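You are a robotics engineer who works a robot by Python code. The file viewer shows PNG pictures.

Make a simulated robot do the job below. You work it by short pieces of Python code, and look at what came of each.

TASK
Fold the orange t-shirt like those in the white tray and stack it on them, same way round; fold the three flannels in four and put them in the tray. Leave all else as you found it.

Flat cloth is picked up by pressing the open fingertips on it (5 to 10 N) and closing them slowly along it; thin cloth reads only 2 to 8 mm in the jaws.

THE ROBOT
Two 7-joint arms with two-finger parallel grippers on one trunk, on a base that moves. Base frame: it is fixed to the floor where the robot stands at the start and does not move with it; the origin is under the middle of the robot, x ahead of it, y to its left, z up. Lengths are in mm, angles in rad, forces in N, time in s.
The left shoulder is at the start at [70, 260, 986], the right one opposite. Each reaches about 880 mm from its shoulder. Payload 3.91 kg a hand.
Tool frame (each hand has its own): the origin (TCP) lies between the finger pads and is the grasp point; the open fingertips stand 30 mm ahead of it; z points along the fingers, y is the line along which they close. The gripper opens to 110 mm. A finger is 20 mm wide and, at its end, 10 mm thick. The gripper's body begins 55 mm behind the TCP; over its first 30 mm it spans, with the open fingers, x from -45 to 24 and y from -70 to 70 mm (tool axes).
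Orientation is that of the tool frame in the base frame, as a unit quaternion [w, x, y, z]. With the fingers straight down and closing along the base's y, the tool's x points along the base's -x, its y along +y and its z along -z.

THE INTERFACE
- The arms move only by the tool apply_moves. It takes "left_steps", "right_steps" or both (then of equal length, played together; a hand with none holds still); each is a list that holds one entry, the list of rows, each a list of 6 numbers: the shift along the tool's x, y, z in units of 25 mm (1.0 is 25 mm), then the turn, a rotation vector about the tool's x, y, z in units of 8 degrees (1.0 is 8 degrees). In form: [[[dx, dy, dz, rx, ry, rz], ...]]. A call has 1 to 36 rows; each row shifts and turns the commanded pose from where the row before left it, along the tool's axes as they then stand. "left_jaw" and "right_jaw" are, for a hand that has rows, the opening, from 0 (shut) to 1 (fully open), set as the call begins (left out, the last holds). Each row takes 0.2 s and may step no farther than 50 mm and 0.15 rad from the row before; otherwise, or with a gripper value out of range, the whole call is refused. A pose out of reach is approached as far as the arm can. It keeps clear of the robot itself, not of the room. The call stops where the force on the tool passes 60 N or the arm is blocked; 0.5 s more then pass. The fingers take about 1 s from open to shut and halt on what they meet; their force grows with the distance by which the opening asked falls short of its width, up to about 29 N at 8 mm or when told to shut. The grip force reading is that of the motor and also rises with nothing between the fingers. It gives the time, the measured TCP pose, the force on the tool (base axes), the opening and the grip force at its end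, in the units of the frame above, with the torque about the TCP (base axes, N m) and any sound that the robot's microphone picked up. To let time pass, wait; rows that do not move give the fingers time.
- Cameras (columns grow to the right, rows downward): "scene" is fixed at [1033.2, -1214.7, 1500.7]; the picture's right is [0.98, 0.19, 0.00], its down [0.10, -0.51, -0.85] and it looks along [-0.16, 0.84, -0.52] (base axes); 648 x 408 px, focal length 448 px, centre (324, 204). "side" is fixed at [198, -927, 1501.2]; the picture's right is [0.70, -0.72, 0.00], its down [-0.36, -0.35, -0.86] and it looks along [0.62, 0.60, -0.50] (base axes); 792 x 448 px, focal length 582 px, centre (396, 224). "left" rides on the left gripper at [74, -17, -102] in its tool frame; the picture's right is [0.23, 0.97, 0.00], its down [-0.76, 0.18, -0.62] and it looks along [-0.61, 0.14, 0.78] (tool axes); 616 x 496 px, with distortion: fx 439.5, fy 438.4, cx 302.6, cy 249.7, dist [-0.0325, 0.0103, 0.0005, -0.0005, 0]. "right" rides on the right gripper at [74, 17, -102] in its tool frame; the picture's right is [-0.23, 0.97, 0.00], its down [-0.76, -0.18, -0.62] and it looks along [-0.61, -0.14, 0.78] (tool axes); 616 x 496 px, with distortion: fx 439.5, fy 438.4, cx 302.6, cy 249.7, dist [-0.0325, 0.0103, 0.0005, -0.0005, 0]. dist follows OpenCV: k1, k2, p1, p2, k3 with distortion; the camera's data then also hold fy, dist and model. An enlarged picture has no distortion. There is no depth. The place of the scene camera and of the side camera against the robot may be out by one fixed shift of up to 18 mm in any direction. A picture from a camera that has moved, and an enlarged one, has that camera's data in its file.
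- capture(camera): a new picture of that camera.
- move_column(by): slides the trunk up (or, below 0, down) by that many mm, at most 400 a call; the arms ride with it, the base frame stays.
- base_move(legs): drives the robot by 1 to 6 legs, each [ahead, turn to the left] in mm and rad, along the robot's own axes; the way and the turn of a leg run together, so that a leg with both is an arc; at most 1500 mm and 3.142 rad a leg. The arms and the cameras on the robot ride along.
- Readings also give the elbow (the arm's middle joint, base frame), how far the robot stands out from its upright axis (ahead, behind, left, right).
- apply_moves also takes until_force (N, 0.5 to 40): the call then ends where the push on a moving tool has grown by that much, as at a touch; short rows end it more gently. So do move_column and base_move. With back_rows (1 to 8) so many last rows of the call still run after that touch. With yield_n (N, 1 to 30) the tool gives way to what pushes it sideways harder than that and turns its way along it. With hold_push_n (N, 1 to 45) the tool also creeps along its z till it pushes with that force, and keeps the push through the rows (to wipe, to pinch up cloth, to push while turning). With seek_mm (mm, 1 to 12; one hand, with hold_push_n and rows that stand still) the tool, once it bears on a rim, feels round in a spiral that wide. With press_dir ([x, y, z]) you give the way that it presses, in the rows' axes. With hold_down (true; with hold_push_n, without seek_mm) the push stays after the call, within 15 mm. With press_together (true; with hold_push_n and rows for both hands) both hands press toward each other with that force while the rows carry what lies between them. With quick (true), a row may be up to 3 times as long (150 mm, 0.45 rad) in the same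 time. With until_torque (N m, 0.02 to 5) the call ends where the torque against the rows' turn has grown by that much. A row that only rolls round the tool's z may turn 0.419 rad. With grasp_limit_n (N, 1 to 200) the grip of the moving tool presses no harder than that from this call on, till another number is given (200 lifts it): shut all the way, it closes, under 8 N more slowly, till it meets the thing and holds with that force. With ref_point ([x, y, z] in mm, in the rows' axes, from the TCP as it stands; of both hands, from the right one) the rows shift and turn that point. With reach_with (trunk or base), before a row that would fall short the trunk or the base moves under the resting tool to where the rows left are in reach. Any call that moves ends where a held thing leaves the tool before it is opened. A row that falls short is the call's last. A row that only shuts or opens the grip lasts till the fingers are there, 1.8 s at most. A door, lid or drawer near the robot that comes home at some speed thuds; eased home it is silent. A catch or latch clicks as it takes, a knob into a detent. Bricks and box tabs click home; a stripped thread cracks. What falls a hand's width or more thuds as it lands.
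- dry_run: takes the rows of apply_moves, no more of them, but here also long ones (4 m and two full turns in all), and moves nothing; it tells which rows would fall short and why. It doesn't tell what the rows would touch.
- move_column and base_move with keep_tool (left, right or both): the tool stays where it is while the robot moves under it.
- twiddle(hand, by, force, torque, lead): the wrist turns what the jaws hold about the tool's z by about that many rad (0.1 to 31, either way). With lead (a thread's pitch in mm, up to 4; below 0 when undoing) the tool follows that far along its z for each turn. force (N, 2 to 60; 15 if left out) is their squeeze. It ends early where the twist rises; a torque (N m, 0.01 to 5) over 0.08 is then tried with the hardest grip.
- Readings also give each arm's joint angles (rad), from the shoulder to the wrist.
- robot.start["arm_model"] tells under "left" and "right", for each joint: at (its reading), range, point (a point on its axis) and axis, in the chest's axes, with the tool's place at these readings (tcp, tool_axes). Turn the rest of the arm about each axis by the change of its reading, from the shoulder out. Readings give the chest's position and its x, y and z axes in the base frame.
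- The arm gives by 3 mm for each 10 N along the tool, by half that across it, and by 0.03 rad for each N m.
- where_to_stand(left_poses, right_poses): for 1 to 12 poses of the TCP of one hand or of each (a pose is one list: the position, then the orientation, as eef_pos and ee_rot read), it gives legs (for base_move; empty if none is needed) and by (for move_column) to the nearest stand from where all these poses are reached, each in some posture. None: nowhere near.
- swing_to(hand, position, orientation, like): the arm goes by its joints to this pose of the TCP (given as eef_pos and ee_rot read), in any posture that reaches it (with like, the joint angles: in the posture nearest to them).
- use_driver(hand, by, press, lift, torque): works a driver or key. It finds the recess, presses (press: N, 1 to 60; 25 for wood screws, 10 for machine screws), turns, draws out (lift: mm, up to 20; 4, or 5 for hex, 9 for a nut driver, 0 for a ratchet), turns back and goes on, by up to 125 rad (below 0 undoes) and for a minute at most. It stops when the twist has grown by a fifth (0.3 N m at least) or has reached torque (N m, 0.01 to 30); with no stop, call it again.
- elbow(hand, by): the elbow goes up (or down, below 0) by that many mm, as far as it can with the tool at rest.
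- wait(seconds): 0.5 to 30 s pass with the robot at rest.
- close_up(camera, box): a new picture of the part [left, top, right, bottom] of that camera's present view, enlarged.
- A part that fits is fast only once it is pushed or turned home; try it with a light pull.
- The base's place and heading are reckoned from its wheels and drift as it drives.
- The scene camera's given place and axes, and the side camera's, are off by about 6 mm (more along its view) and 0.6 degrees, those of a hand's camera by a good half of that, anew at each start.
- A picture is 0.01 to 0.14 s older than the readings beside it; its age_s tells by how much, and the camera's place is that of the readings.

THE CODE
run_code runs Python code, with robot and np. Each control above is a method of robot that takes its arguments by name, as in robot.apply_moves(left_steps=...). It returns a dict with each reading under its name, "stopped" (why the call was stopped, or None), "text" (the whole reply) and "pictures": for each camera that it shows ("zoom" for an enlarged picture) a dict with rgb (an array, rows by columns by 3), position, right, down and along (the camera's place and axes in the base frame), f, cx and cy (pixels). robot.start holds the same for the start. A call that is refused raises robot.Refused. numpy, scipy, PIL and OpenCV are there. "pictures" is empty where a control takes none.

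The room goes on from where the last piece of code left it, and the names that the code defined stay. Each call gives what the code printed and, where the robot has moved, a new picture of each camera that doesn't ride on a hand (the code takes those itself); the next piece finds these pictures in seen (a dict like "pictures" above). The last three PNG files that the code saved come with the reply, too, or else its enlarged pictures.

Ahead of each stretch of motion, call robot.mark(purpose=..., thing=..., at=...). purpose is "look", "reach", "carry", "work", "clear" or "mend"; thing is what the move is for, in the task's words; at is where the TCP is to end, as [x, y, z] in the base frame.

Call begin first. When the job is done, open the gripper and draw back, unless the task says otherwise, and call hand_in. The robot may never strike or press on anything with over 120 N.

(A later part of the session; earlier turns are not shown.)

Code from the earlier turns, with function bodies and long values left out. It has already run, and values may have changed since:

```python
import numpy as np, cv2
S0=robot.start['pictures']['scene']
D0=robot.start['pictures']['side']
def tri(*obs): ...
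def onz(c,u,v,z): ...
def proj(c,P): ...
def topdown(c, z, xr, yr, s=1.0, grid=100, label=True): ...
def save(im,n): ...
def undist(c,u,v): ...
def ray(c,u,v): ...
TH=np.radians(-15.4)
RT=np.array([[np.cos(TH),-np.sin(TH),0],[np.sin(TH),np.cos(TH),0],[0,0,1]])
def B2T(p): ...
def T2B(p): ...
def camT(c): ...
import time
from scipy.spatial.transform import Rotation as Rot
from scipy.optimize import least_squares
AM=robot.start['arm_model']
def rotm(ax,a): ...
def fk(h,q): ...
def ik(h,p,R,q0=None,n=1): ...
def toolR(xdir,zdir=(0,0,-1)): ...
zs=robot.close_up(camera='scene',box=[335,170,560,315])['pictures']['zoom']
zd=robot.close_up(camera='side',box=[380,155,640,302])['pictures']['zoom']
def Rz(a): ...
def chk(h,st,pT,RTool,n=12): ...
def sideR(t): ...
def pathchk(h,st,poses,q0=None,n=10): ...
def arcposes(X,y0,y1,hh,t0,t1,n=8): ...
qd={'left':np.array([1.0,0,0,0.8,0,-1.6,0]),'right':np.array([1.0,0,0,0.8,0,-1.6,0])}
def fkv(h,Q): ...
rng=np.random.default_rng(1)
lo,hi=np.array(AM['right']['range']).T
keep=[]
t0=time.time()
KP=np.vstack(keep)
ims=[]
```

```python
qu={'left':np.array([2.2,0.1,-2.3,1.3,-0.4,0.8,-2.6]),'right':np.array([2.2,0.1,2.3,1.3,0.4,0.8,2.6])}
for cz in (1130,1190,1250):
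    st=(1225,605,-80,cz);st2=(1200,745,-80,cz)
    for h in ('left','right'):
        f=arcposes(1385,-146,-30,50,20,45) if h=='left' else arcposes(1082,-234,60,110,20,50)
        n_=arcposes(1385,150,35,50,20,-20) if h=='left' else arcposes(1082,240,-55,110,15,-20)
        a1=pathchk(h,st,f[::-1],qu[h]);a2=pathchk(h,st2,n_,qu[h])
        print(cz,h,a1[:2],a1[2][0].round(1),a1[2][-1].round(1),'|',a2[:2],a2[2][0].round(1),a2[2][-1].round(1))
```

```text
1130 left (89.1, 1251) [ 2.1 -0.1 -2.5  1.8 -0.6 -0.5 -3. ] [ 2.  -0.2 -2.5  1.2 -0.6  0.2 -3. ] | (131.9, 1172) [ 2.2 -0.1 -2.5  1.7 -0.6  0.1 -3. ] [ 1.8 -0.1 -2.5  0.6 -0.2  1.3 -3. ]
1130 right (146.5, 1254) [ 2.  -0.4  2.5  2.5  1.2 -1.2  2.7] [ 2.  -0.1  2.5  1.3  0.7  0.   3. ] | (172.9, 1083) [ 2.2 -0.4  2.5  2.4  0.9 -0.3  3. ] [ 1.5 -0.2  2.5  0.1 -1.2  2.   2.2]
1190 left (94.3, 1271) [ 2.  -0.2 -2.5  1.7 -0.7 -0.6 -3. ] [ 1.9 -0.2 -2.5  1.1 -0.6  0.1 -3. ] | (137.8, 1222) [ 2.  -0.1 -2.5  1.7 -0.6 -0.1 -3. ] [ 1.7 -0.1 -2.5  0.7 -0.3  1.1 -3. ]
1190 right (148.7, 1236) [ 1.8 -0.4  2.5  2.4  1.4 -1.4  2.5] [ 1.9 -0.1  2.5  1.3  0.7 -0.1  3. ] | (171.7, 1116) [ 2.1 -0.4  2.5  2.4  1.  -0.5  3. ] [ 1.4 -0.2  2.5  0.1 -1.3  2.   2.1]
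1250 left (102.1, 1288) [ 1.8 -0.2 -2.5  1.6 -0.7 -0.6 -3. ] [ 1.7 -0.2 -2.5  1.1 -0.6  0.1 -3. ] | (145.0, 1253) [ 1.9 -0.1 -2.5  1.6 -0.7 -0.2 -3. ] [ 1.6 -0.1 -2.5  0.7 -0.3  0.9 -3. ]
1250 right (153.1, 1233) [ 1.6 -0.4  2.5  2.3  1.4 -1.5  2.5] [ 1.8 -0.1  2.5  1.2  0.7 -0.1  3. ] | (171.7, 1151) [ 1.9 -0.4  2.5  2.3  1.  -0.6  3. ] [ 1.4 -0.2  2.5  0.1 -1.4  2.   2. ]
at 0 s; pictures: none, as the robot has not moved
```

```python
F180=Rz(np.pi)
def flip(ps): return [(p,R_@F180) for p,R_ in ps]
qu={'left':np.array([2.2,0.1,-2.3,1.3,-0.4,0.8,0.]),'right':np.array([2.2,0.1,2.3,1.3,0.4,0.8,0.])}
for cz in (1130,1190,1250):
    st=(1225,605,-80,cz);st2=(1200,745,-80,cz)
    for h in ('left','right'):
        f=arcposes(1385,-146,-30,50,20,45) if h=='left' else arcposes(1082,-234,60,110,20,50)
        n_=arcposes(1385,150,35,50,20,-20) if h=='left' else arcposes(1082,240,-55,110,15,-20)
        a1=pathchk(h,st,flip(f)[::-1],qu[h]);a2=pathchk(h,st2,flip(n_),qu[h])
        print(cz,h,a1[:2],a1[2][0].round(1),a1[2][-1].round(1),'|',a2[:2],a2[2][0].round(1),a2[2][-1].round(1))
```

```text
1130 left (0.0, 1164) [ 2.1 -0.1 -2.5  1.8 -0.5 -0.4  0.1] [ 1.7 -0.3 -2.5  0.5 -0.8  0.7 -0.6] | (88.1, 1178) [ 2.1 -0.  -2.5  1.7 -0.5  0.1 -0.1] [ 1.8 -0.2 -2.5  0.5 -1.   1.1 -0.7]
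1130 right (45.3, 1180) [ 2.  -0.4  2.5  2.5  1.2 -1.2 -0.4] [ 1.8 -0.1  2.5  0.6  0.7  0.7  0.8] | (96.9, 1172) [ 2.3 -0.4  2.5  2.3  0.9 -0.1  0.1] [ 1.7 -0.   2.5  0.5  1.1  0.9  1.1]
1190 left (0.9, 1166) [ 1.9 -0.1 -2.5  1.7 -0.6 -0.5  0. ] [ 1.6 -0.3 -2.5  0.3 -0.8  0.6 -0.7] | (88.0, 1200) [ 2.  -0.  -2.5  1.6 -0.5  0.  -0.1] [ 1.7 -0.2 -2.5  0.5 -0.9  1.  -0.7]
1190 right (44.5, 1197) [ 1.8 -0.4  2.5  2.4  1.4 -1.4 -0.7] [ 1.7 -0.1  2.5  0.6  0.6  0.6  0.8] | (95.5, 1194) [ 2.1 -0.4  2.5  2.2  0.9 -0.3  0.1] [ 1.7 -0.   2.5  0.4  1.1  0.9  1.1]
1250 left (7.0, 1187) [ 1.8 -0.1 -2.5  1.6 -0.5 -0.6 -0.1] [ 1.5 -0.3 -2.5  0.3 -0.7  0.6 -0.6] | (91.2, 1221) [ 1.9 -0.  -2.5  1.6 -0.5 -0.  -0.1] [ 1.6 -0.2 -2.5  0.4 -0.9  0.9 -0.7]
1250 right (44.6, 1182) [ 1.6 -0.4  2.5  2.3  1.4 -1.5 -0.6] [1.5 0.  2.5 0.3 0.6 0.7 0.9] | (97.5, 1217) [ 1.9 -0.4  2.5  2.1  0.9 -0.4  0.1] [ 1.6 -0.   2.5  0.4  1.   0.8  1.1]
at 0 s; pictures: none, as the robot has not moved
```

```python
from scipy.optimize import fsolve
ST=dict(robot.start)
def upd(r_):
    for k,v in r_.items():
        if k not in('pictures',): ST[k]=v
    return r_
def baseT():
    x,y,h=ST['robot x, y, heading'];p=B2T([x,y,0]);return np.array([p[0],p[1],h-TH])
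def simlegs(s,legs):
    x,y,h=s;out=[]
    for L,a in legs:
        for i in range(50):
            h+=a/100;x+=L/50*np.cos(h);y+=L/50*np.sin(h);h+=a/100;out.append((x,y,h))
    return np.array(out)
s0=baseT();goal=np.array([1225-45*np.cos(np.radians(-80)),605-45*np.sin(np.radians(-80)),np.radians(-80)])
def mk(v):
    a1,L=v;a2=goal[2]-s0[2]-a1
    return [[150*a1,a1],[L,0],[-230*a2,a2]]
v=fsolve(lambda v:simlegs(s0,mk(v))[-1,:2]-goal[:2],[0.55,900]);legs=mk(v);tr=simlegs(s0,legs)
print(np.round(legs,3),tr[-1],'corner clearance',np.hypot(tr[:,0]-800,tr[:,1]-310).min(),'maxY',tr[:,1].max())
robot.mark(purpose='reach',thing='orange t-shirt',at=T2B([1082,-225,960]).tolist())
r_=upd(robot.move_column(by=180))
r_=upd(robot.base_move(legs=[legs[0],[430,0]]));print(r_['text'])
def cap(n): return robot.capture(camera=n)['pictures'][n]
Lc,Rc=cap('left'),cap('right')
save(np.hstack([Lc['rgb'],Rc['rgb']]),'h.png')
save(np.hstack([topdown(camT(Lc),0,(300,2000),(0,1700),0.4),topdown(camT(Rc),0,(300,2000),(0,1700),0.4)]),'t1.png')
print(baseT())
```

```text
[[ 7.406100e+01  4.940000e-01]
 [ 1.070861e+03  0.000000e+00]
 [ 4.969800e+02 -2.161000e+00]] [1217.18583201  649.31634888   -1.3962634 ] corner clearance 314.1134376606181 maxY 839.3715238182839
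time_s: 7.2
left_eef_pos: [871.9, 389.1, 1301.5]
left_ee_rot: [0.0, -0.254, 0.967, 0.001]
left_ft_force: [0.0, 0.2, -0.1]
left_moment: [-0.02, 0.0, 0.0]
left_gripper_width: 109.9
left_grip_force: 0.0
left_joint angles: [2.773, -0.304, -2.368, 1.187, -0.557, 1.47, -2.875]
left_elbow: [573.0, 439.0, 1489.0]
right_eef_pos: [1043.7, 30.8, 1216.7]
right_ee_rot: [-0.001, -0.254, 0.967, 0.0]
right_ft_force: [0.1, 0.2, 0.0]
right_moment: [-0.02, 0.01, 0.0]
right_gripper_width: 109.9
right_grip_force: 0.1
right_joint angles: [-0.246, 2.505, 0.368, 1.7, -1.382, 0.881, 2.091]
right_elbow: [829.0, -107.0, 1461.0]
trunk travel left (down, up): [-676.0, 264.0]
robot x, y, heading: [445.2, 218.6, 0.511]
stands out: [500.0, 280.0, 330.0, 560.0]
chest position: [445.5, 222.9, 1166.0]
chest axes: [[0.8718, 0.4899, -0.0011], [-0.4899, 0.8718, 0.0003], [0.0011, 0.0003, 1.0]]
[371.16470668 328.97683887   0.7797807 ]
at 7 s; pictures: scene, side, h.png, t1.png
```

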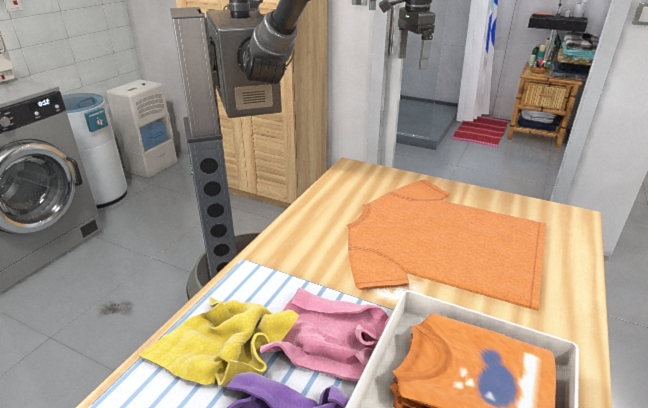

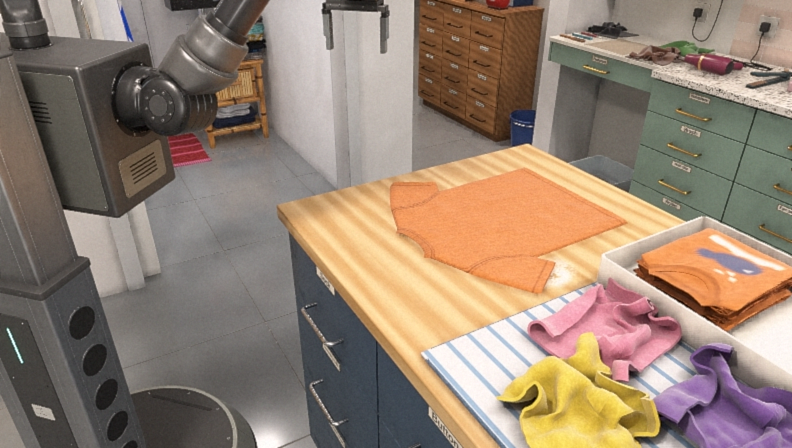

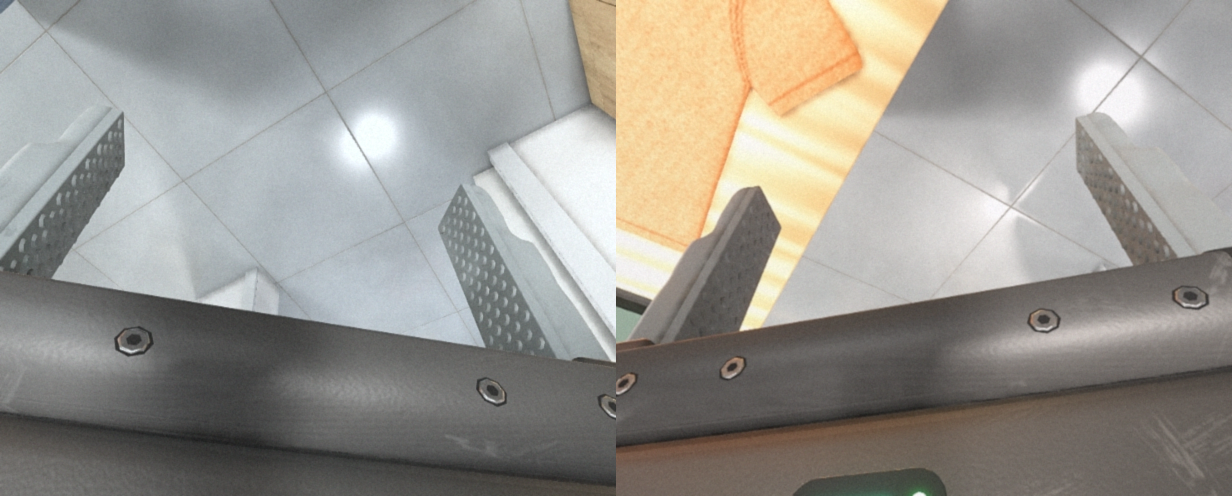

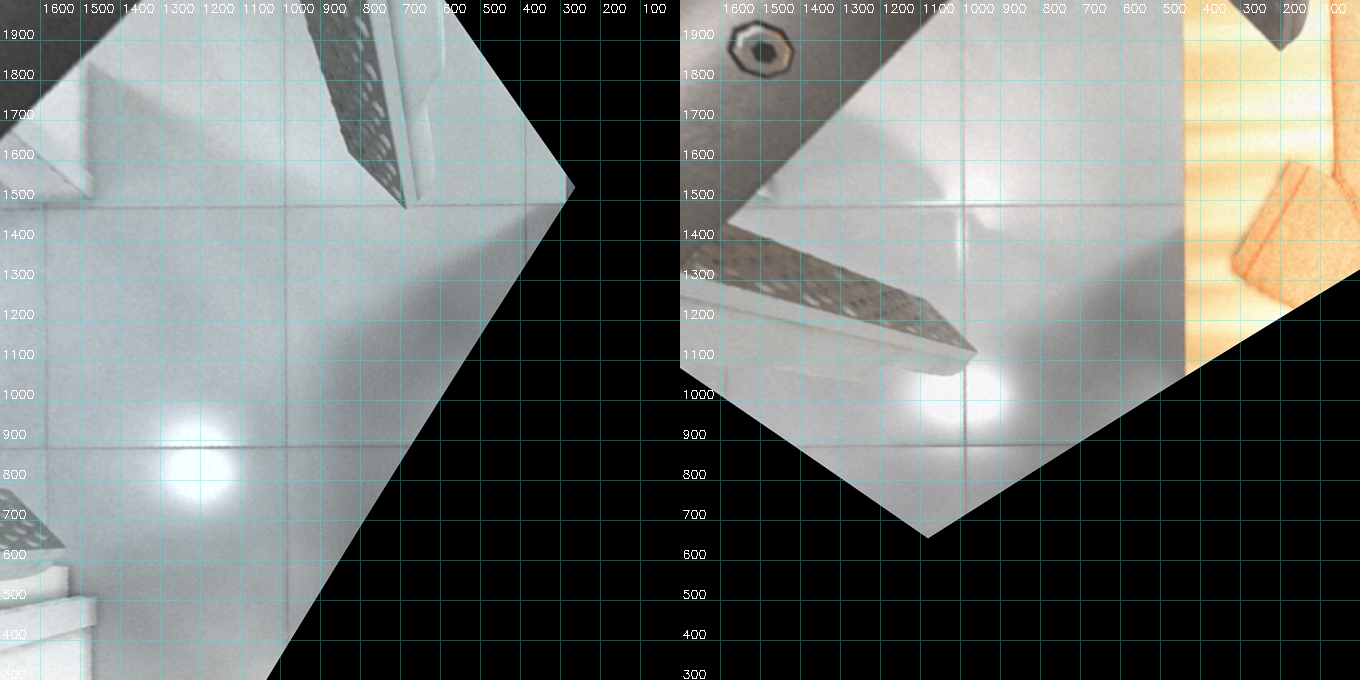

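```python
s0=baseT();goal=np.array([1225,605,np.radians(-80)])
def mk(v):
    L,R_=v;a2=goal[2]-s0[2]
    return [[L,0],[-R_*a2,a2],[45,0]]
v=fsolve(lambda v:simlegs(s0,mk(v))[-1,:2]-goal[:2],[600,230]);legs=mk(v);tr=simlegs(s0,legs)
print(np.round(legs,3),tr[-1],'corner clearance',np.hypot(tr[:,0]-800,tr[:,1]-300).min(),'maxY',tr[:,1].max())
r_=upd(robot.base_move(legs=[[float(a),float(b)] for a,b in legs[:2]]));print(r_['text'])
Lc,Rc=cap('left'),cap('right')
save(np.hstack([Lc['rgb'],Rc['rgb']]),'h.png')
save(np.hstack([topdown(camT(Lc),880,(900,1550),(-400,350),0.9,grid=50),topdown(camT(Rc),880,(900,1550),(-400,350),0.9,grid=50)]),'t1.png')
print(baseT())
```

```text
[[634.417   0.   ]
 [509.066  -2.176]
 [ 45.      0.   ]] [1225.         605.          -1.3962634] corner clearance 322.1741445244474 maxY 842.6475778192062
time_s: 16.4
left_eef_pos: [1229.5, -134.6, 1301.7]
left_ee_rot: [0.001, 0.742, 0.67, 0.0]
left_ft_force: [-0.2, -0.4, -0.2]
left_moment: [0.05, -0.03, 0.0]
left_gripper_width: 109.9
left_grip_force: 0.1
left_joint angles: [2.775, -0.304, -2.367, 1.189, -0.555, 1.468, -2.873]
left_elbow: [1444.0, 80.0, 1489.0]
right_eef_pos: [838.1, -68.9, 1217.1]
right_ee_rot: [0.0, 0.743, 0.67, 0.0]
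right_ft_force: [0.1, 0.1, 0.0]
right_moment: [-0.01, 0.02, 0.0]
right_gripper_width: 109.9
right_grip_force: 0.1
right_joint angles: [-0.246, 2.505, 0.368, 1.702, -1.382, 0.881, 2.093]
right_elbow: [849.0, 186.0, 1461.0]
trunk travel left (down, up): [-676.0, 264.0]
robot x, y, heading: [1342.1, 308.6, -1.677]
stands out: [500.0, 280.0, 330.0, 560.0]
chest position: [1339.8, 309.1, 1166.0]
chest axes: [[-0.1026, -0.9947, -0.0003], [0.9947, -0.1026, 0.0004], [-0.0004, -0.0003, 1.0]]
cut short: leg 2
[1211.96182417  653.92270703   -1.4082193 ]
at 16 s; pictures: scene, side, h.png, t1.png
```

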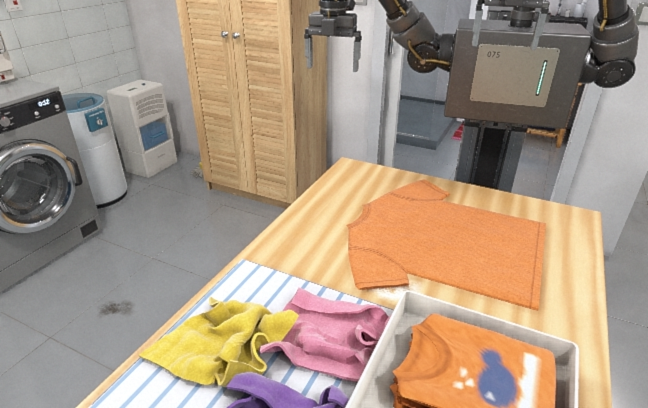

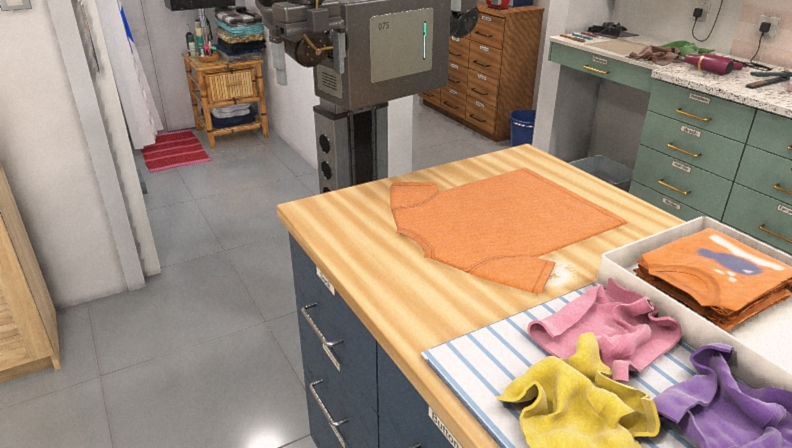

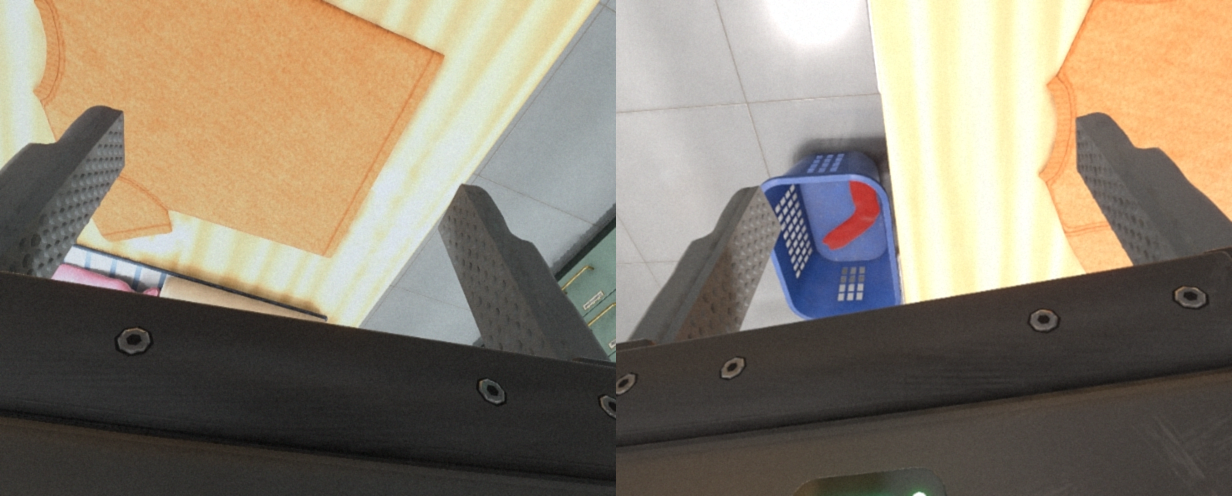

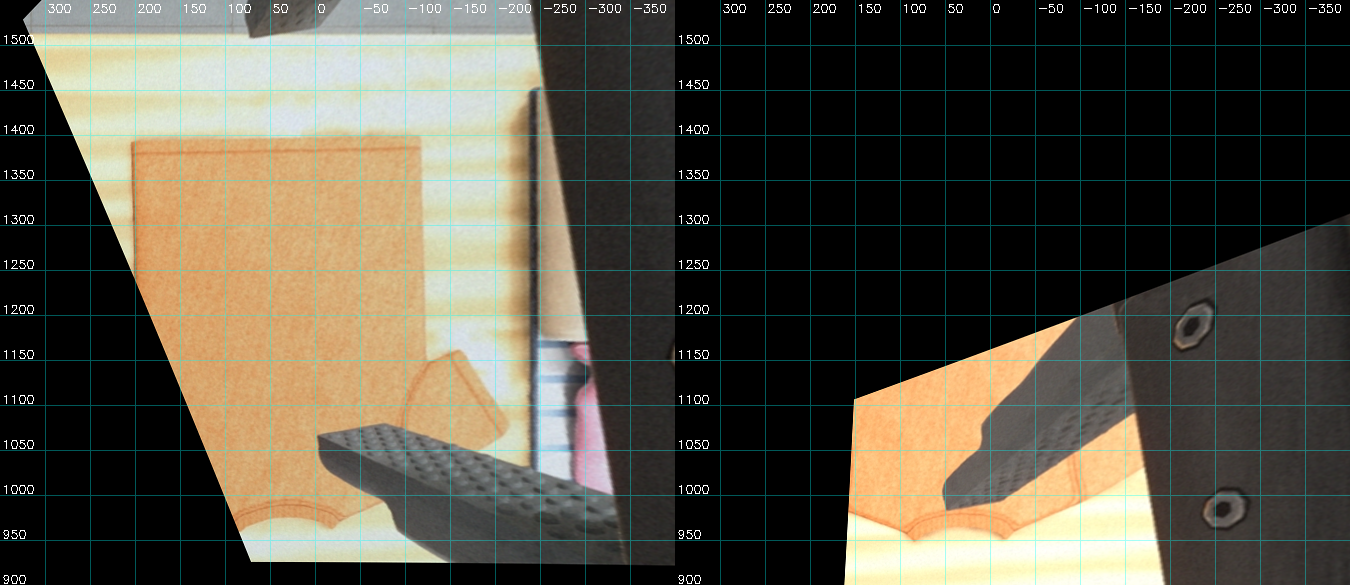

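```python
print(r_['stopped'], [k for k in r_.keys()])
COR={'d':np.array([8.,-42,0]),'a':0.0}
def o2t(p): return Rz(COR['a'])@B2T(p)+COR['d']
def t2o(p): return T2B(Rz(-COR['a'])@(np.asarray(p,float)-COR['d']))
def Ro2t(R): return Rz(COR['a'])@RT.T@R
def Rt2o(R): return RT@Rz(-COR['a'])@R
def hcam(c):
    d=dict(c);d['position']=o2t(c['position'])
    for k in ('right','down','along'): d[k]=Ro2t(np.array(c[k]))
    return d
def q2R(q): return Rot.from_quat([q[1],q[2],q[3],q[0]]).as_matrix()
def R2q(R):
    x,y,z,w=Rot.from_matrix(R).as_quat();return [float(w),float(x),float(y),float(z)]
def pose(h): return o2t(ST[h+'_eef_pos']),Ro2t(q2R(ST[h+'_ee_rot']))
def tip(h):
    p,R=pose(h);return p+30*R[:,2]
def stand():
    x,y,hd=ST['robot x, y, heading'];c=o2t(ST['chest position']);return (c[0],c[1],np.degrees(hd-TH+COR['a']),c[2])
def rows_from(start,poses):
    p,R=start;out=[]
    for p2,R2 in poses:
        out.append(np.r_[R.T@(p2-p)/25,Rot.from_matrix(R.T@R2).as_rotvec()/np.radians(8)].round(5).tolist());p,R=p2,R2
    return out
def slerp(R1,R2,s): return R1@Rot.from_rotvec(s*Rot.from_matrix(R1.T@R2).as_rotvec()).as_matrix()
def ang(R1,R2): return np.linalg.norm(Rot.from_matrix(R1.T@R2).as_rotvec())
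def dense(ws,m=40):
    out=[ws[0]]
    for (p1,R1),(p2,R2) in zip(ws[:-1],ws[1:]):
        for s in np.linspace(0,1,m+1)[1:]: out.append((np.asarray(p1)+(np.asarray(p2)-np.asarray(p1))*s,slerp(R1,R2,s)))
    return out
def plan(paths,step=35,rstep=0.13,smooth=0,ease=True,nmin=1):
    # paths: {hand:[(p,R),...]} way points (same count for both hands), start is added
    D={h:dense([pose(h)]+list(w)) for h,w in paths.items()}
    if smooth:
        from scipy.ndimage import uniform_filter1d
        for h in D:
            P=np.array([p for p,_ in D[h]]);k=smooth
            Pp=np.vstack([2*P[0]-P[k:0:-1],P,2*P[-1]-P[-2:-k-2:-1]]);P2=uniform_filter1d(Pp,2*k+1,axis=0)[k:-k]
            D[h]=[(a,b[1]) for a,b in zip(P2,D[h])]
    n=len(next(iter(D.values())));c=np.zeros(n-1)
    for h,d in D.items():
        c=np.maximum(c,[max(np.linalg.norm(b[0]-a[0])/step,ang(a[1],b[1])/rstep) for a,b in zip(d[:-1],d[1:])])
    C=np.r_[0,np.cumsum(c+1e-9)];N=max(nmin,int(np.ceil(C[-1]-1e-6)))
    w=np.ones(N)
    if ease and N>=4: w=np.r_[0.5,np.ones(N-1),0.5]
    u=np.cumsum(w)/w.sum()*C[-1];out={}
    for h,d in D.items():
        ps=[]
        for x in u:
            i=min(max(np.searchsorted(C,x)-1,0),n-2);s=np.clip((x-C[i])/(C[i+1]-C[i]),0,1)
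            ps.append((d[i][0]+(d[i+1][0]-d[i][0])*s,slerp(d[i][1],d[i+1][1],s)))
        out[h]=rows_from(pose(h),ps)
    return out
def status(r_=None):
    s=''
    for h in('left','right'):
        s+=f"{h} tip {tip(h).round(1)} F {B2T(ST[h+'_ft_force']).round(1)} w {ST[h+'_gripper_width']} gf {ST[h+'_grip_force']} q {np.round(ST[h+'_joint angles'],2).tolist()}\n"
    if r_ is not None:
        ex={k:v for k,v in r_.items() if k not in robot.start and k!='pictures'}
        s+=f"t {r_['time_s']} stopped {r_['stopped']} {ex}"
        tl=[l for l in r_['text'].split('\n') if l.split(':')[0] not in robot.start]
        if tl: s+=' | '+' / '.join(tl)
    print(s)
def run(rows,jaw=None,quiet=False,**kw):
    n=len(next(iter(rows.values())));r_=None
    nch=int(np.ceil(n/36));sz=int(np.ceil(n/nch))
    for i in range(0,n,sz):
        a={h+'_steps':[rw[i:i+sz]] for h,rw in rows.items()}
        if jaw is not None:
            for h in rows:
                j=jaw.get(h) if isinstance(jaw,dict) else jaw
                if j is not None: a[h+'_jaw']=float(np.clip(j/110,0,1))
        r_=upd(robot.apply_moves(**a,**kw))
        if r_['stopped']: break
    if not quiet or r_['stopped']: status(r_)
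    return r_
def go(paths,jaw=None,step=35,rstep=0.13,smooth=0,quiet=False,nmin=1,**kw): return run(plan(paths,step,rstep,smooth,nmin=nmin),jaw,quiet,**kw)
def dry(paths):
    r_=robot.dry_run(**{h+'_steps':[rows_from(pose(h),w)] for h,w in paths.items()});print(r_['text']);return r_
def TP(tp,R): return (np.array(tp,float)-30*R[:,2],R)   # pose from fingertip point
def mark(purpose,thing,p): robot.mark(purpose=purpose,thing=thing,at=[float(x) for x in t2o(p).round(1)])
def sR(t): return sideR(t)@F180
print(stand(),pose('left')[0],pose('right')[0])
for h in('left','right'):
    f=arcposes(1385,-148,-30,50,22,40) if h=='left' else arcposes(1082,-234,60,110,22,35)
    a1=pathchk(h,stand(),flip(f)[::-1],qu[h]);print(h,a1[:2],a1[2][0].round(2),a1[2][-1].round(2))
for sg in(1,-1):
    print('dir',sg)
    p,R=pose('left');tgt=TP([1385,-148,960],sR(22));mid=((p+tgt[0])/2,Rz(sg*np.pi/2)@slerp(R,sideR(22),.5))
    dry({'left':[mid,tgt]+flip(arcposes(1385,-148,-30,50,22,40))})
    p,R=pose('right');tgt=TP([1082,-234,960],sR(22));mid=((p+tgt[0])/2,Rz(sg*np.pi/2)@slerp(R,sideR(22),.5))
    dry({'right':[mid,tgt]+flip(arcposes(1082,-234,60,110,22,35))})
```

```text
None ['stopped', 'text', 'time_s', 'left_eef_pos', 'left_ee_rot', 'left_ft_force', 'left_moment', 'left_gripper_width', 'left_grip_force', 'left_joint angles', 'left_elbow', 'right_eef_pos', 'right_ee_rot', 'right_ft_force', 'right_moment', 'right_gripper_width', 'right_grip_force', 'right_joint angles', 'right_elbow', 'trunk travel left (down, up)', 'robot x, y, heading', 'stands out', 'chest position', 'chest axes', 'cut short', 'pictures']
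(np.float64(1217.611626677688), np.float64(611.7939756575898), np.float64(-80.68502224343906), np.float64(1166.0)) [1229.09915292  154.73400504 1301.7       ] [ 834.30517478  114.13640871 1217.1       ]
left (0.0, 1183) [ 2.02 -0.05 -2.54  1.71 -0.53 -0.37 -0.02] [ 1.69 -0.25 -2.54  0.54 -0.72  0.57 -0.53]
right (51.9, 1183) [ 2.07 -0.37  2.54  2.35  0.95 -0.73 -0.12] [ 1.68 -0.09  2.54  0.55  0.63  0.62  0.8 ]
dir 1
left hand would fall short: row 1, 2 (row 1: the arm would meet the robot's body; short by 204.0 mm and 1.344 rad; another posture of the arm reaches the last pose; with reach_with the robot looks for a place from which the rows are in reach)
right hand would fall short: row 1, 2, 3, 4, 5, 6, 7, 8, 9, 10 (row 1: joint 2, 5 at its end (1 is at the shoulder); short by 9.0 mm and 0.052 rad; another posture of the arm reaches the last pose; with reach_with the robot looks for a place from which the rows are in reach)
dir -1
left hand would fall short: row 1, 2, 3, 4, 5, 6, 7, 8, 9, 10 (row 1: joint 3, 7 at its end (1 is at the shoulder); short by 160.0 mm and 1.152 rad; another posture of the arm reaches the last pose; with reach_with the robot looks for a place from which the rows are in reach)
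right hand would fall short: row 1, 2, 3, 4, 5, 6, 7, 8, 9, 10 (row 1: joint 2, 5, 7 at its end (1 is at the shoulder); short by 124.0 mm and 0.873 rad; another posture of the arm reaches the last pose; with reach_with the robot looks for a place from which the rows are in reach)
at 16 s; pictures: scene, side
```

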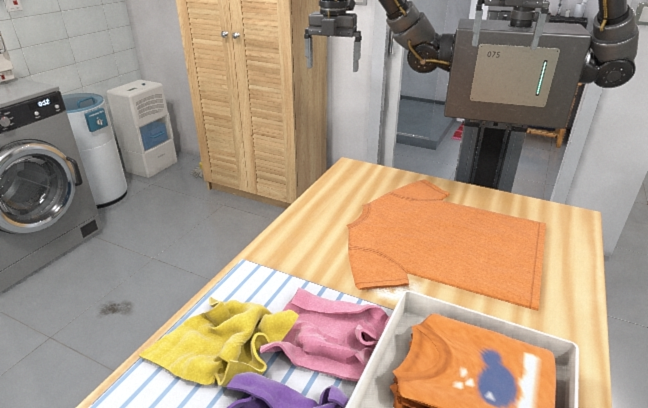

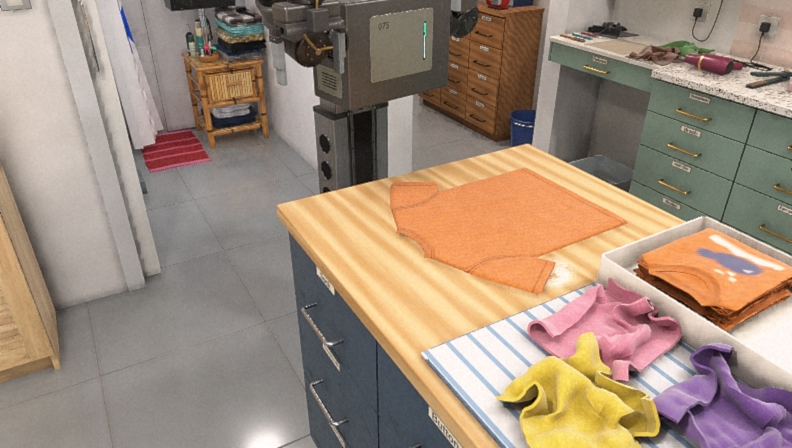

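```python
LO,HI=np.array(AM['left']['range']).T
def ik2(h,p,R,q0,wreg=1.0):
    lo=LO+0.02;hi=HI-0.02;s=np.clip(q0,lo+1e-3,hi-1e-3)
    def f(q):
        a,b,_=fk(h,q);m=np.minimum(q-LO,HI-q)
        return np.r_[a-p,200*Rot.from_matrix(b@R.T).as_rotvec(),0.3*wreg*(q-s),4*np.maximum(0,0.45-m)]
    r2=least_squares(f,s,bounds=(lo,hi),max_nfev=80);return np.linalg.norm(r2.fun[:6]),r2.x
def pchk(h,poses,q0,st=None,show=True):
    X,Y,hd,cz=stand() if st is None else st;Rb=Rz(np.radians(hd));q=np.array(q0,float);out=[]
    for p,R_ in poses:
        e,q=ik2(h,Rb.T@(np.array(p)-[X,Y,cz]),Rb.T@R_,q);el=Rb@fk(h,q)[2][3]+[X,Y,cz];out.append((e,q,el))
        if show: print(h,np.round(p).astype(int),round(e,1),q.round(2),'elbow',el.round().astype(int))
    return out
qo=np.array([1.8,0.3,-1.9,1.3,-0.6,0.3,0.])
oL=pchk('left',flip(arcposes(1385,-148,-30,50,22,40,5))[::-1],qo)
oR=pchk('right',flip(arcposes(1082,-234,60,110,22,35,7))[::-1],qo)
pchk('left',[TP([1385,-120,990],sR(20))],oL[-1][1]);pchk('right',[TP([1082,-200,990],sR(20))],oR[-1][1]);
```

```text
left [1385  -11  911] 0.0 [ 1.81  0.16 -2.12  1.68 -0.88 -0.49 -0.26] elbow [1578  224 1241]
left [1385  -30  946] 0.0 [ 1.87  0.14 -2.08  1.56 -0.92 -0.29 -0.31] elbow [1571  228 1263]
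left [1385  -74  960] 0.0 [ 1.86  0.06 -2.09  1.28 -0.92 -0.06 -0.46] elbow [1542  222 1261]
left [1385 -117  944] 0.0 [ 1.73 -0.06 -1.98  0.81 -1.03  0.08 -0.77] elbow [1495  208 1212]
left [1385 -137  908] 0.2 [ 1.64 -0.27 -2.42  0.41 -0.85  0.54 -0.7 ] elbow [1425  210 1168]
right [1082   77  913] 0.0 [ 1.97  0.35 -2.28  2.28 -1.17 -0.61  0.47] elbow [ 924  144 1287]
right [1082   57  967] 0.0 [ 2.1   0.41 -2.22  2.23 -1.13 -0.4   0.32] elbow [ 895  167 1330]
right [1082    2 1006] 0.0 [ 2.14  0.46 -2.18  2.   -1.09 -0.21  0.06] elbow [ 877  177 1341]
right [1082  -73 1020] 0.0 [ 2.08  0.44 -2.16  1.66 -1.07 -0.05 -0.22] elbow [ 888  166 1325]
right [1082 -147 1005] 0.0 [ 1.95  0.34 -2.14  1.23 -1.04  0.08 -0.49] elbow [ 927  143 1286]
right [1082 -202  964] 0.0 [ 1.77  0.19 -2.13  0.72 -1.04  0.23 -0.76] elbow [ 989  126 1225]
right [1082 -223  908] 0.3 [ 1.62  0.02 -2.51  0.36 -0.82  0.6  -0.66] elbow [1045  128 1161]
left [1385 -110 1018] 0.1 [ 1.88 -0.18 -2.2   0.64 -1.08  0.5  -0.77] elbow [1452  218 1259]
right [1082 -190 1018] 0.0 [ 1.86  0.13 -2.22  0.62 -1.14  0.43 -0.8 ] elbow [1009  134 1257]
at 16 s; pictures: none, as the robot has not moved
```

```python
def swing(h,ps,like):
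    p,R=ps
    r_=upd(robot.swing_to(hand=h,position=[float(x) for x in t2o(p)],orientation=R2q(Rt2o(R)),like=[float(x) for x in like]));status(r_);return r_
mark('reach','orange t-shirt hem corner',[1385,-110,1018])
swing('left',TP([1385,-120,990],sR(20)),[1.88,-0.18,-2.2,0.64,-1.08,0.5,-0.77])
mark('reach','orange t-shirt sleeve',[1082,-190,1018])
swing('right',TP([1082,-200,990],sR(20)),[1.86,0.13,-2.22,0.62,-1.14,0.43,-0.8])
def look(z=880,xr=(900,1550),yr=(-400,350),s=0.9,grid=50):
    global Lc,Rc
    Lc,Rc=hcam(cap('left')),hcam(cap('right'))
    save(np.hstack([Lc['rgb'],Rc['rgb']]),'h.png')
    save(np.hstack([topdown(Lc,z,xr,yr,s,grid=grid),topdown(Rc,z,xr,yr,s,grid=grid)]),'t1.png')
look(880,(900,1500),(-350,300),1.1)
```

```text
left tip [1385.1 -120.3  989.8] F [0.4 0.9 0. ] w 109.9 gf 0.0 q [1.87, -0.19, -2.19, 0.6, -1.1, 0.5, -0.79]
right tip [ 834.5  114.6 1187.4] F [0.2 0.1 0.1] w 109.9 gf 0.1 q [-0.24, 2.51, 0.37, 1.7, -1.38, 0.88, 2.09]
t 19.3 stopped None {}
left tip [1384.5 -120.1  989.5] F [0.2 0.4 0.2] w 109.9 gf 0.1 q [1.86, -0.19, -2.18, 0.6, -1.1, 0.49, -0.8]
right tip [1081.3 -199.9  989.3] F [-0.1  0.1 -0.2] w 109.9 gf 0.1 q [1.87, 0.14, -2.23, 0.66, -1.12, 0.44, -0.78]
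t 24.7 stopped None {}
at 25 s; pictures: scene, side, h.png, t1.png
```

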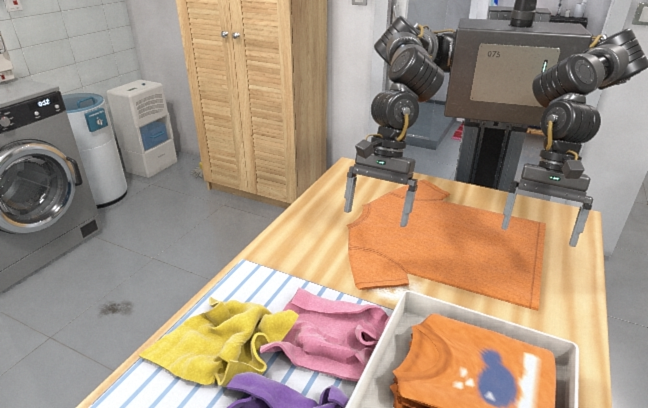

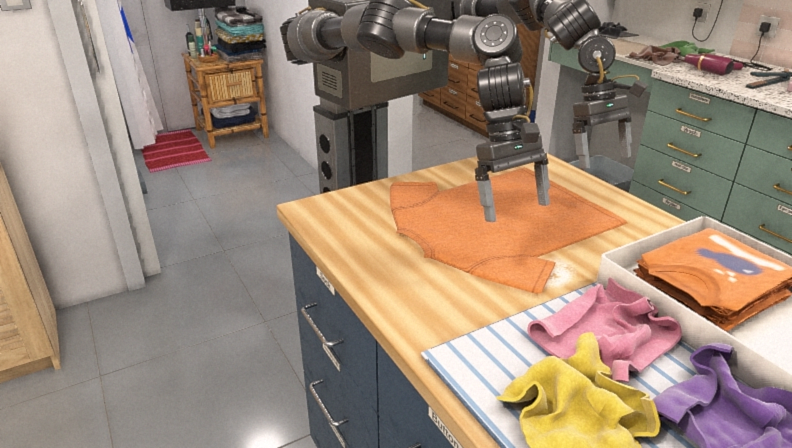

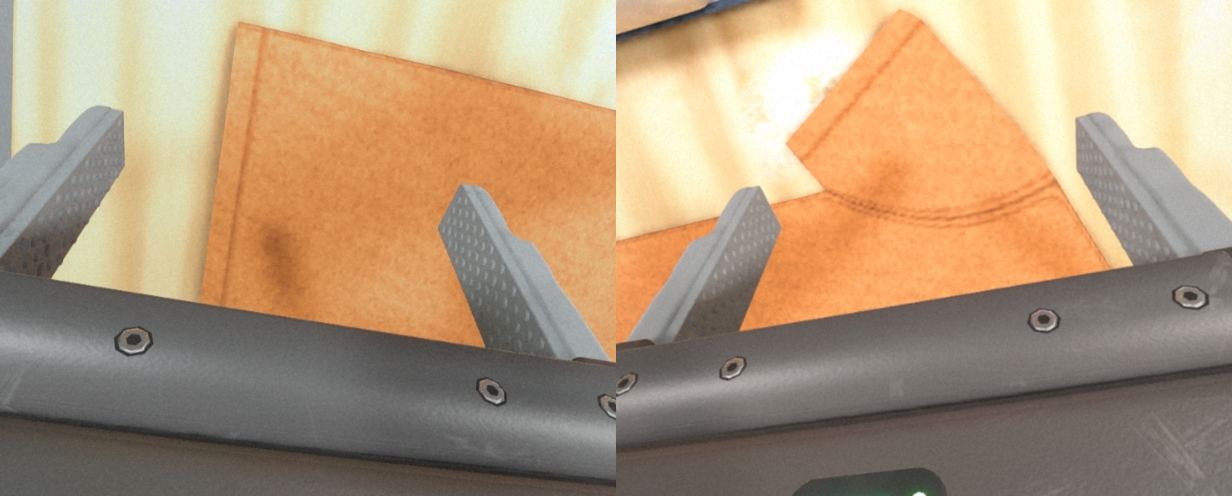

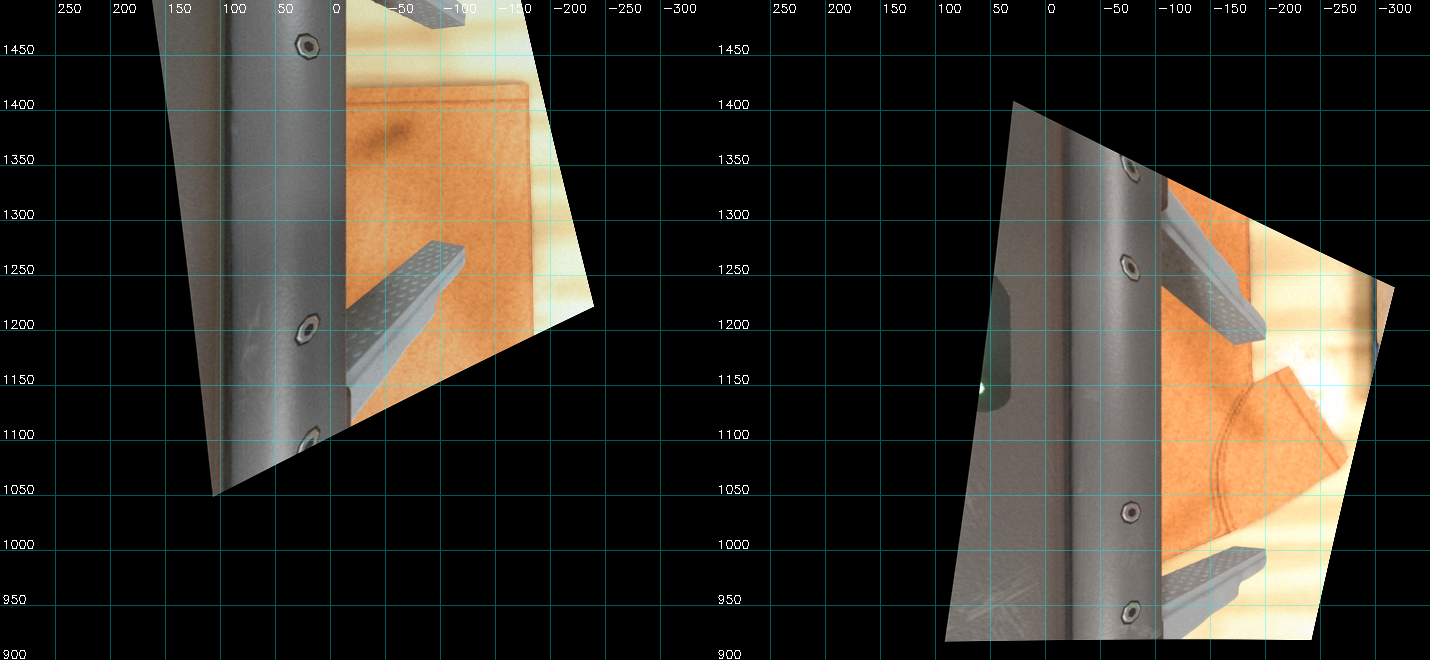

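```python
def camfrom(ref,h,pos,quat):
    # ref: a picture with the present pose
    p,R=pose(h);p2,R2=o2t(pos),Ro2t(q2R(quat));M=R2@R.T;d=dict(ref)
    d['position']=p2+M@(ref['position']-p)
    for k in('right','down','along'): d[k]=M@ref[k]
    return d
Lold=camfrom(Lc,'left',[1229.5,-134.6,1301.7],[0.001,0.742,0.67,0.0])
print('hem far',tri((Lold,331,257),(Lc,240,22)))
print('slv tip',tri((Lold,108,241),(Rc,284,9)))
print('slv B',tri((Lold,172,232),(Rc,171,144)))
print('armpit',tri((Lold,168,210),(Rc,208,190)))
def zoomat(n,P,half=120):
    c_=camT(S0 if n=='scene' else D0);u,v=proj(c_,P);d=np.linalg.norm(np.array(P)-c_['position']);w=half*c_['f']/d
    H,W=c_['rgb'].shape[:2];hh=w*H/W
    box=[max(0,u-w),max(0,v-hh),min(W,u+w),min(H,v+hh)]
    return camT(robot.close_up(camera=n,box=[int(round(float(x))) for x in box])['pictures']['zoom'])
ims=[];ZZ={}
for n in('scene','side'):
    row=[]
    for h in('left','right'):
        z=zoomat(n,tip(h),150);ZZ[n,h]=z;im=z['rgb'].copy();p,R=pose(h)
        for s in(1,-1):
            u,v=proj(z,p+30*R[:,2]+s*60*R[:,1]);cv2.circle(im,(int(u),int(v)),3,(255,0,0),-1);print(n,h,s,np.round([u,v]))
        row.append(im)
    save(np.hstack(row),n+'.png')
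```

```text
hem far (array([1424.64016117, -185.7662164 ,  840.30126449]), [1.1, 1.1])
slv tip (array([1083.12086433, -277.38653605,  861.34337291]), [3.0, 3.0])
slv B (array([1171.20570551, -219.1028561 ,  863.8974237 ]), [1.9, 1.9])
armpit (array([1157.22736866, -185.14900627,  859.10270308]), [2.5, 2.5])
scene left 1 [174. 166.]
scene left -1 [485. 245.]
scene right 1 [207. 173.]
scene right -1 [452. 239.]
side left 1 [275. 263.]
side left -1 [514. 191.]
side right 1 [269. 265.]
side right -1 [517. 182.]
at 25 s; pictures: scene.png, side.png
```

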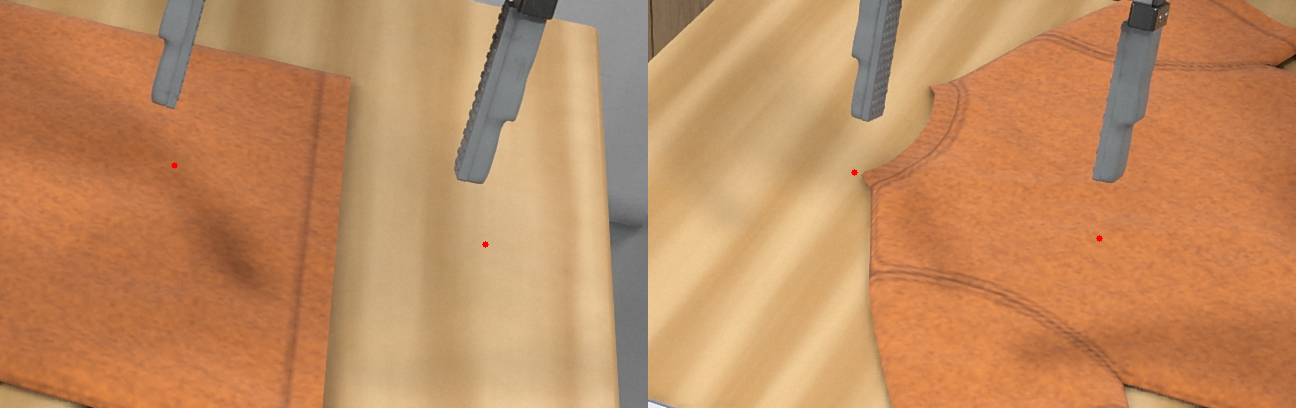

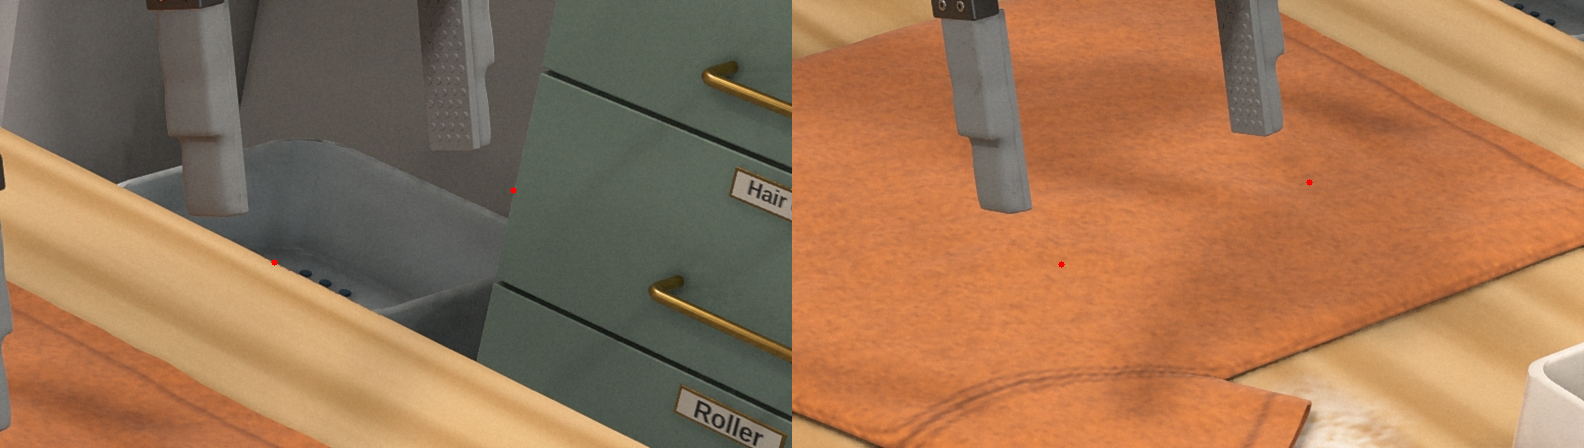

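```python
obs={('left',1):((166,103),(216,212)),('left',-1):((471,179),(459,147)),('right',1):((218,117),(213,209)),('right',-1):((457,178),(465,131))}
Pm=[];Pr=[]
for (h,s),(a_,b_) in obs.items():
    p,e=tri((ZZ['scene',h],*a_),(ZZ['side',h],*b_));pp,R=pose(h);q=pp+30*R[:,2]+s*60*R[:,1]
    print(h,s,p.round(1),e,(p-q).round(1));Pm.append(p);Pr.append(q)
Pm=np.array(Pm);Pr=np.array(Pr)
```

```text
left 1 [1315.1  -98.4 1004. ] [1.6, 1.6] [-9.3 21.7 14.3]
left -1 [1434.7 -100.2 1003.2] [2.1, 2.1] [-9.8 20.  13.9]
right 1 [1014.9 -173.6 1002.3] [1.0, 1.0] [-6.4 26.3 13.2]
right -1 [1134.3 -176.  1003.9] [1.5, 1.5] [-7.  24.  14.4]
at 25 s; pictures: none, as the robot has not moved
```

```python
def recor(shift,da=0.0,c=(1230,-160,0)):
    c=np.array(c,float);da=np.radians(da)
    COR['d']=Rz(da)@(COR['d']-c)+c+np.array(shift,float);COR['a']+=da
recor((-8,23,14),-0.5)
look(881,(980,1450),(-300,-50),1.8,grid=25)
for c_,uv in[(Lc,(240,22)),(Lc,(202,300)),(Lc,(610,104)),(Rc,(284,9)),(Rc,(304,18)),(Rc,(171,144)),(Rc,(208,190)),(Rc,(440,178)),(Rc,(490,265))]: print(uv,onz(c_,*uv,881).round(1))
print(stand());status()
```

```text
(240, 22) [1415.3 -160.3  881. ]
(202, 300) [1412.7   11.6  881. ]
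(610, 104) [1181.9 -165.9  881. ]
(284, 9) [1076.4 -253.2  881. ]
(304, 18) [1066.5 -246.1  881. ]
(171, 144) [1163.3 -196.5  881. ]
(208, 190) [1148.7 -163.5  881. ]
(440, 178) [1005.3 -140.7  881. ]
(490, 265) [981.4 -78.  881. ]
(np.float64(1216.5147478515398), np.float64(635.020759854033), np.float64(-81.18502224343905), np.float64(1180.8))
left tip [1376.8  -98.5 1003.5] F [0.2 0.4 0.2] w 109.9 gf 0.1 q [1.86, -0.19, -2.18, 0.6, -1.1, 0.49, -0.8]
right tip [1073.  -175.6 1003.3] F [-0.1  0.1 -0.2] w 109.9 gf 0.1 q [1.87, 0.14, -2.23, 0.66, -1.12, 0.44, -0.78]
at 25 s; pictures: h.png, t1.png
```

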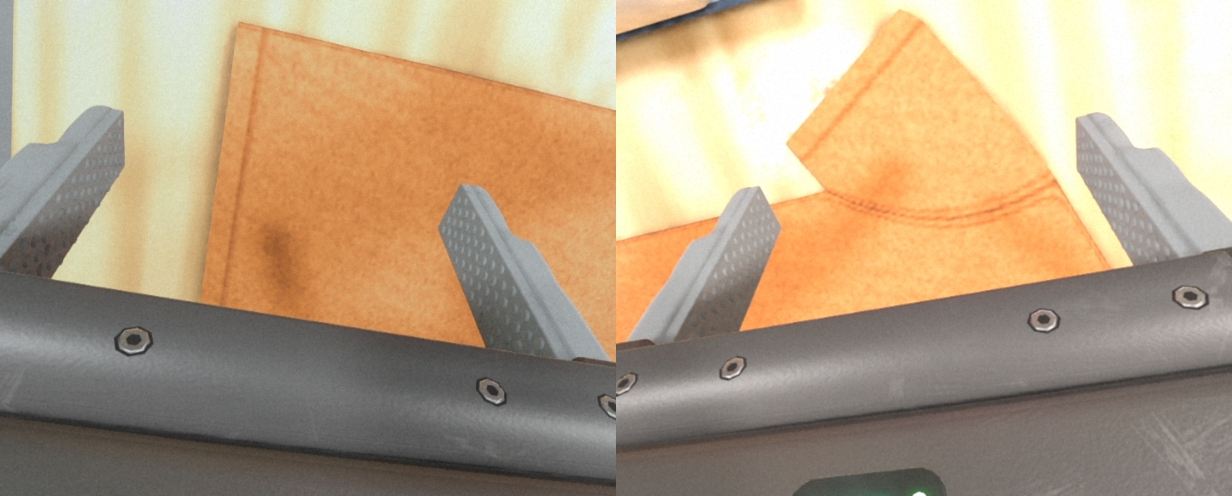

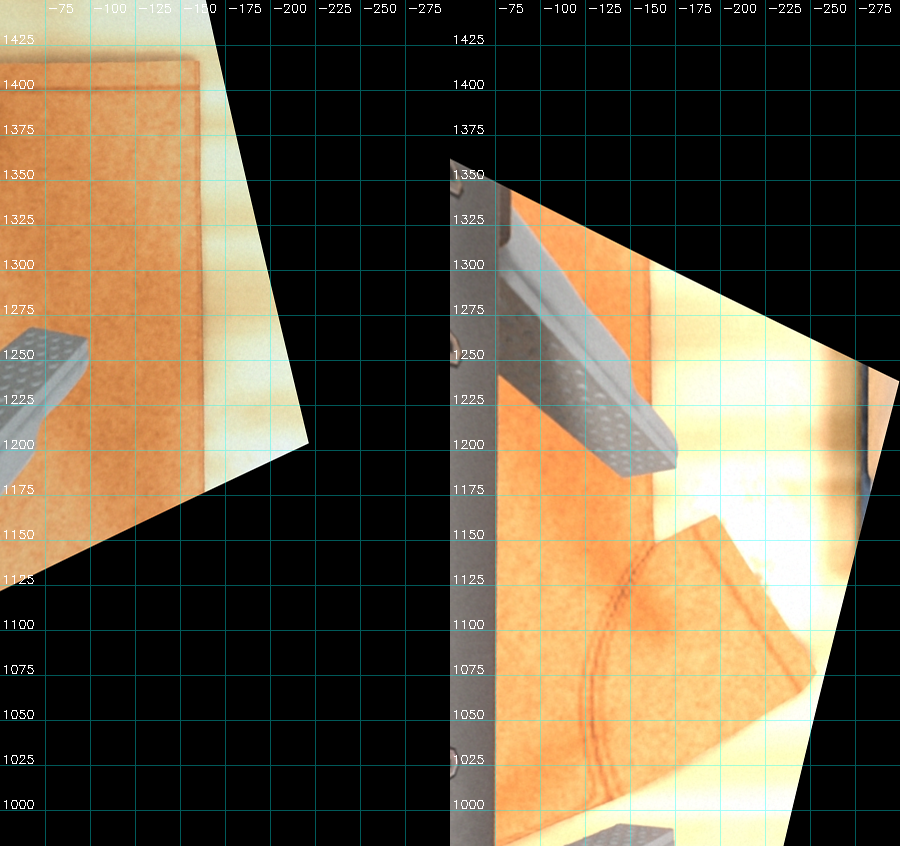

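```python
mark('reach','orange t-shirt far edge',[1382,-148,908])
r_=upd(robot.base_move(legs=[[28,0]]));status(r_);print(stand())
t=18
gl=[1382,-156,893];gr=[1080,-237,893]
P={'left':[TP(gl,sR(t))],'right':[TP(gr,sR(t))]}
d_=dry({h:w+[TP(np.array(g_)-[0,0,16],sR(t))] for (h,w),g_ in zip(P.items(),(gl,gr))})
```

```text
left tip [1381.3 -128.2 1001.8] F [ 0.3  0.7 -0.3] w 109.9 gf 0.0 q [1.86, -0.19, -2.19, 0.6, -1.1, 0.49, -0.8]
right tip [1077.8 -205.8 1001.8] F [-0.1 -0.3 -0.6] w 109.9 gf 0.0 q [1.87, 0.14, -2.24, 0.65, -1.12, 0.44, -0.78]
t 26.1 stopped None {}
(np.float64(1221.232965800285), np.float64(605.2323658156138), np.float64(-81.0704306844129), np.float64(1180.7))
left hand would fall short: row 1, 2 (row 1: joint 3 at its end (1 is at the shoulder); short by 28.0 mm and 0.017 rad; another posture of the arm reaches the last pose; with reach_with the robot looks for a place from which the rows are in reach)
right hand would fall short: row 1, 2 (row 1: joint 3 at its end (1 is at the shoulder); short by 29.0 mm and 0.017 rad; another posture of the arm reaches the last pose; with reach_with the robot looks for a place from which the rows are in reach)
at 26 s; pictures: scene, side
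```

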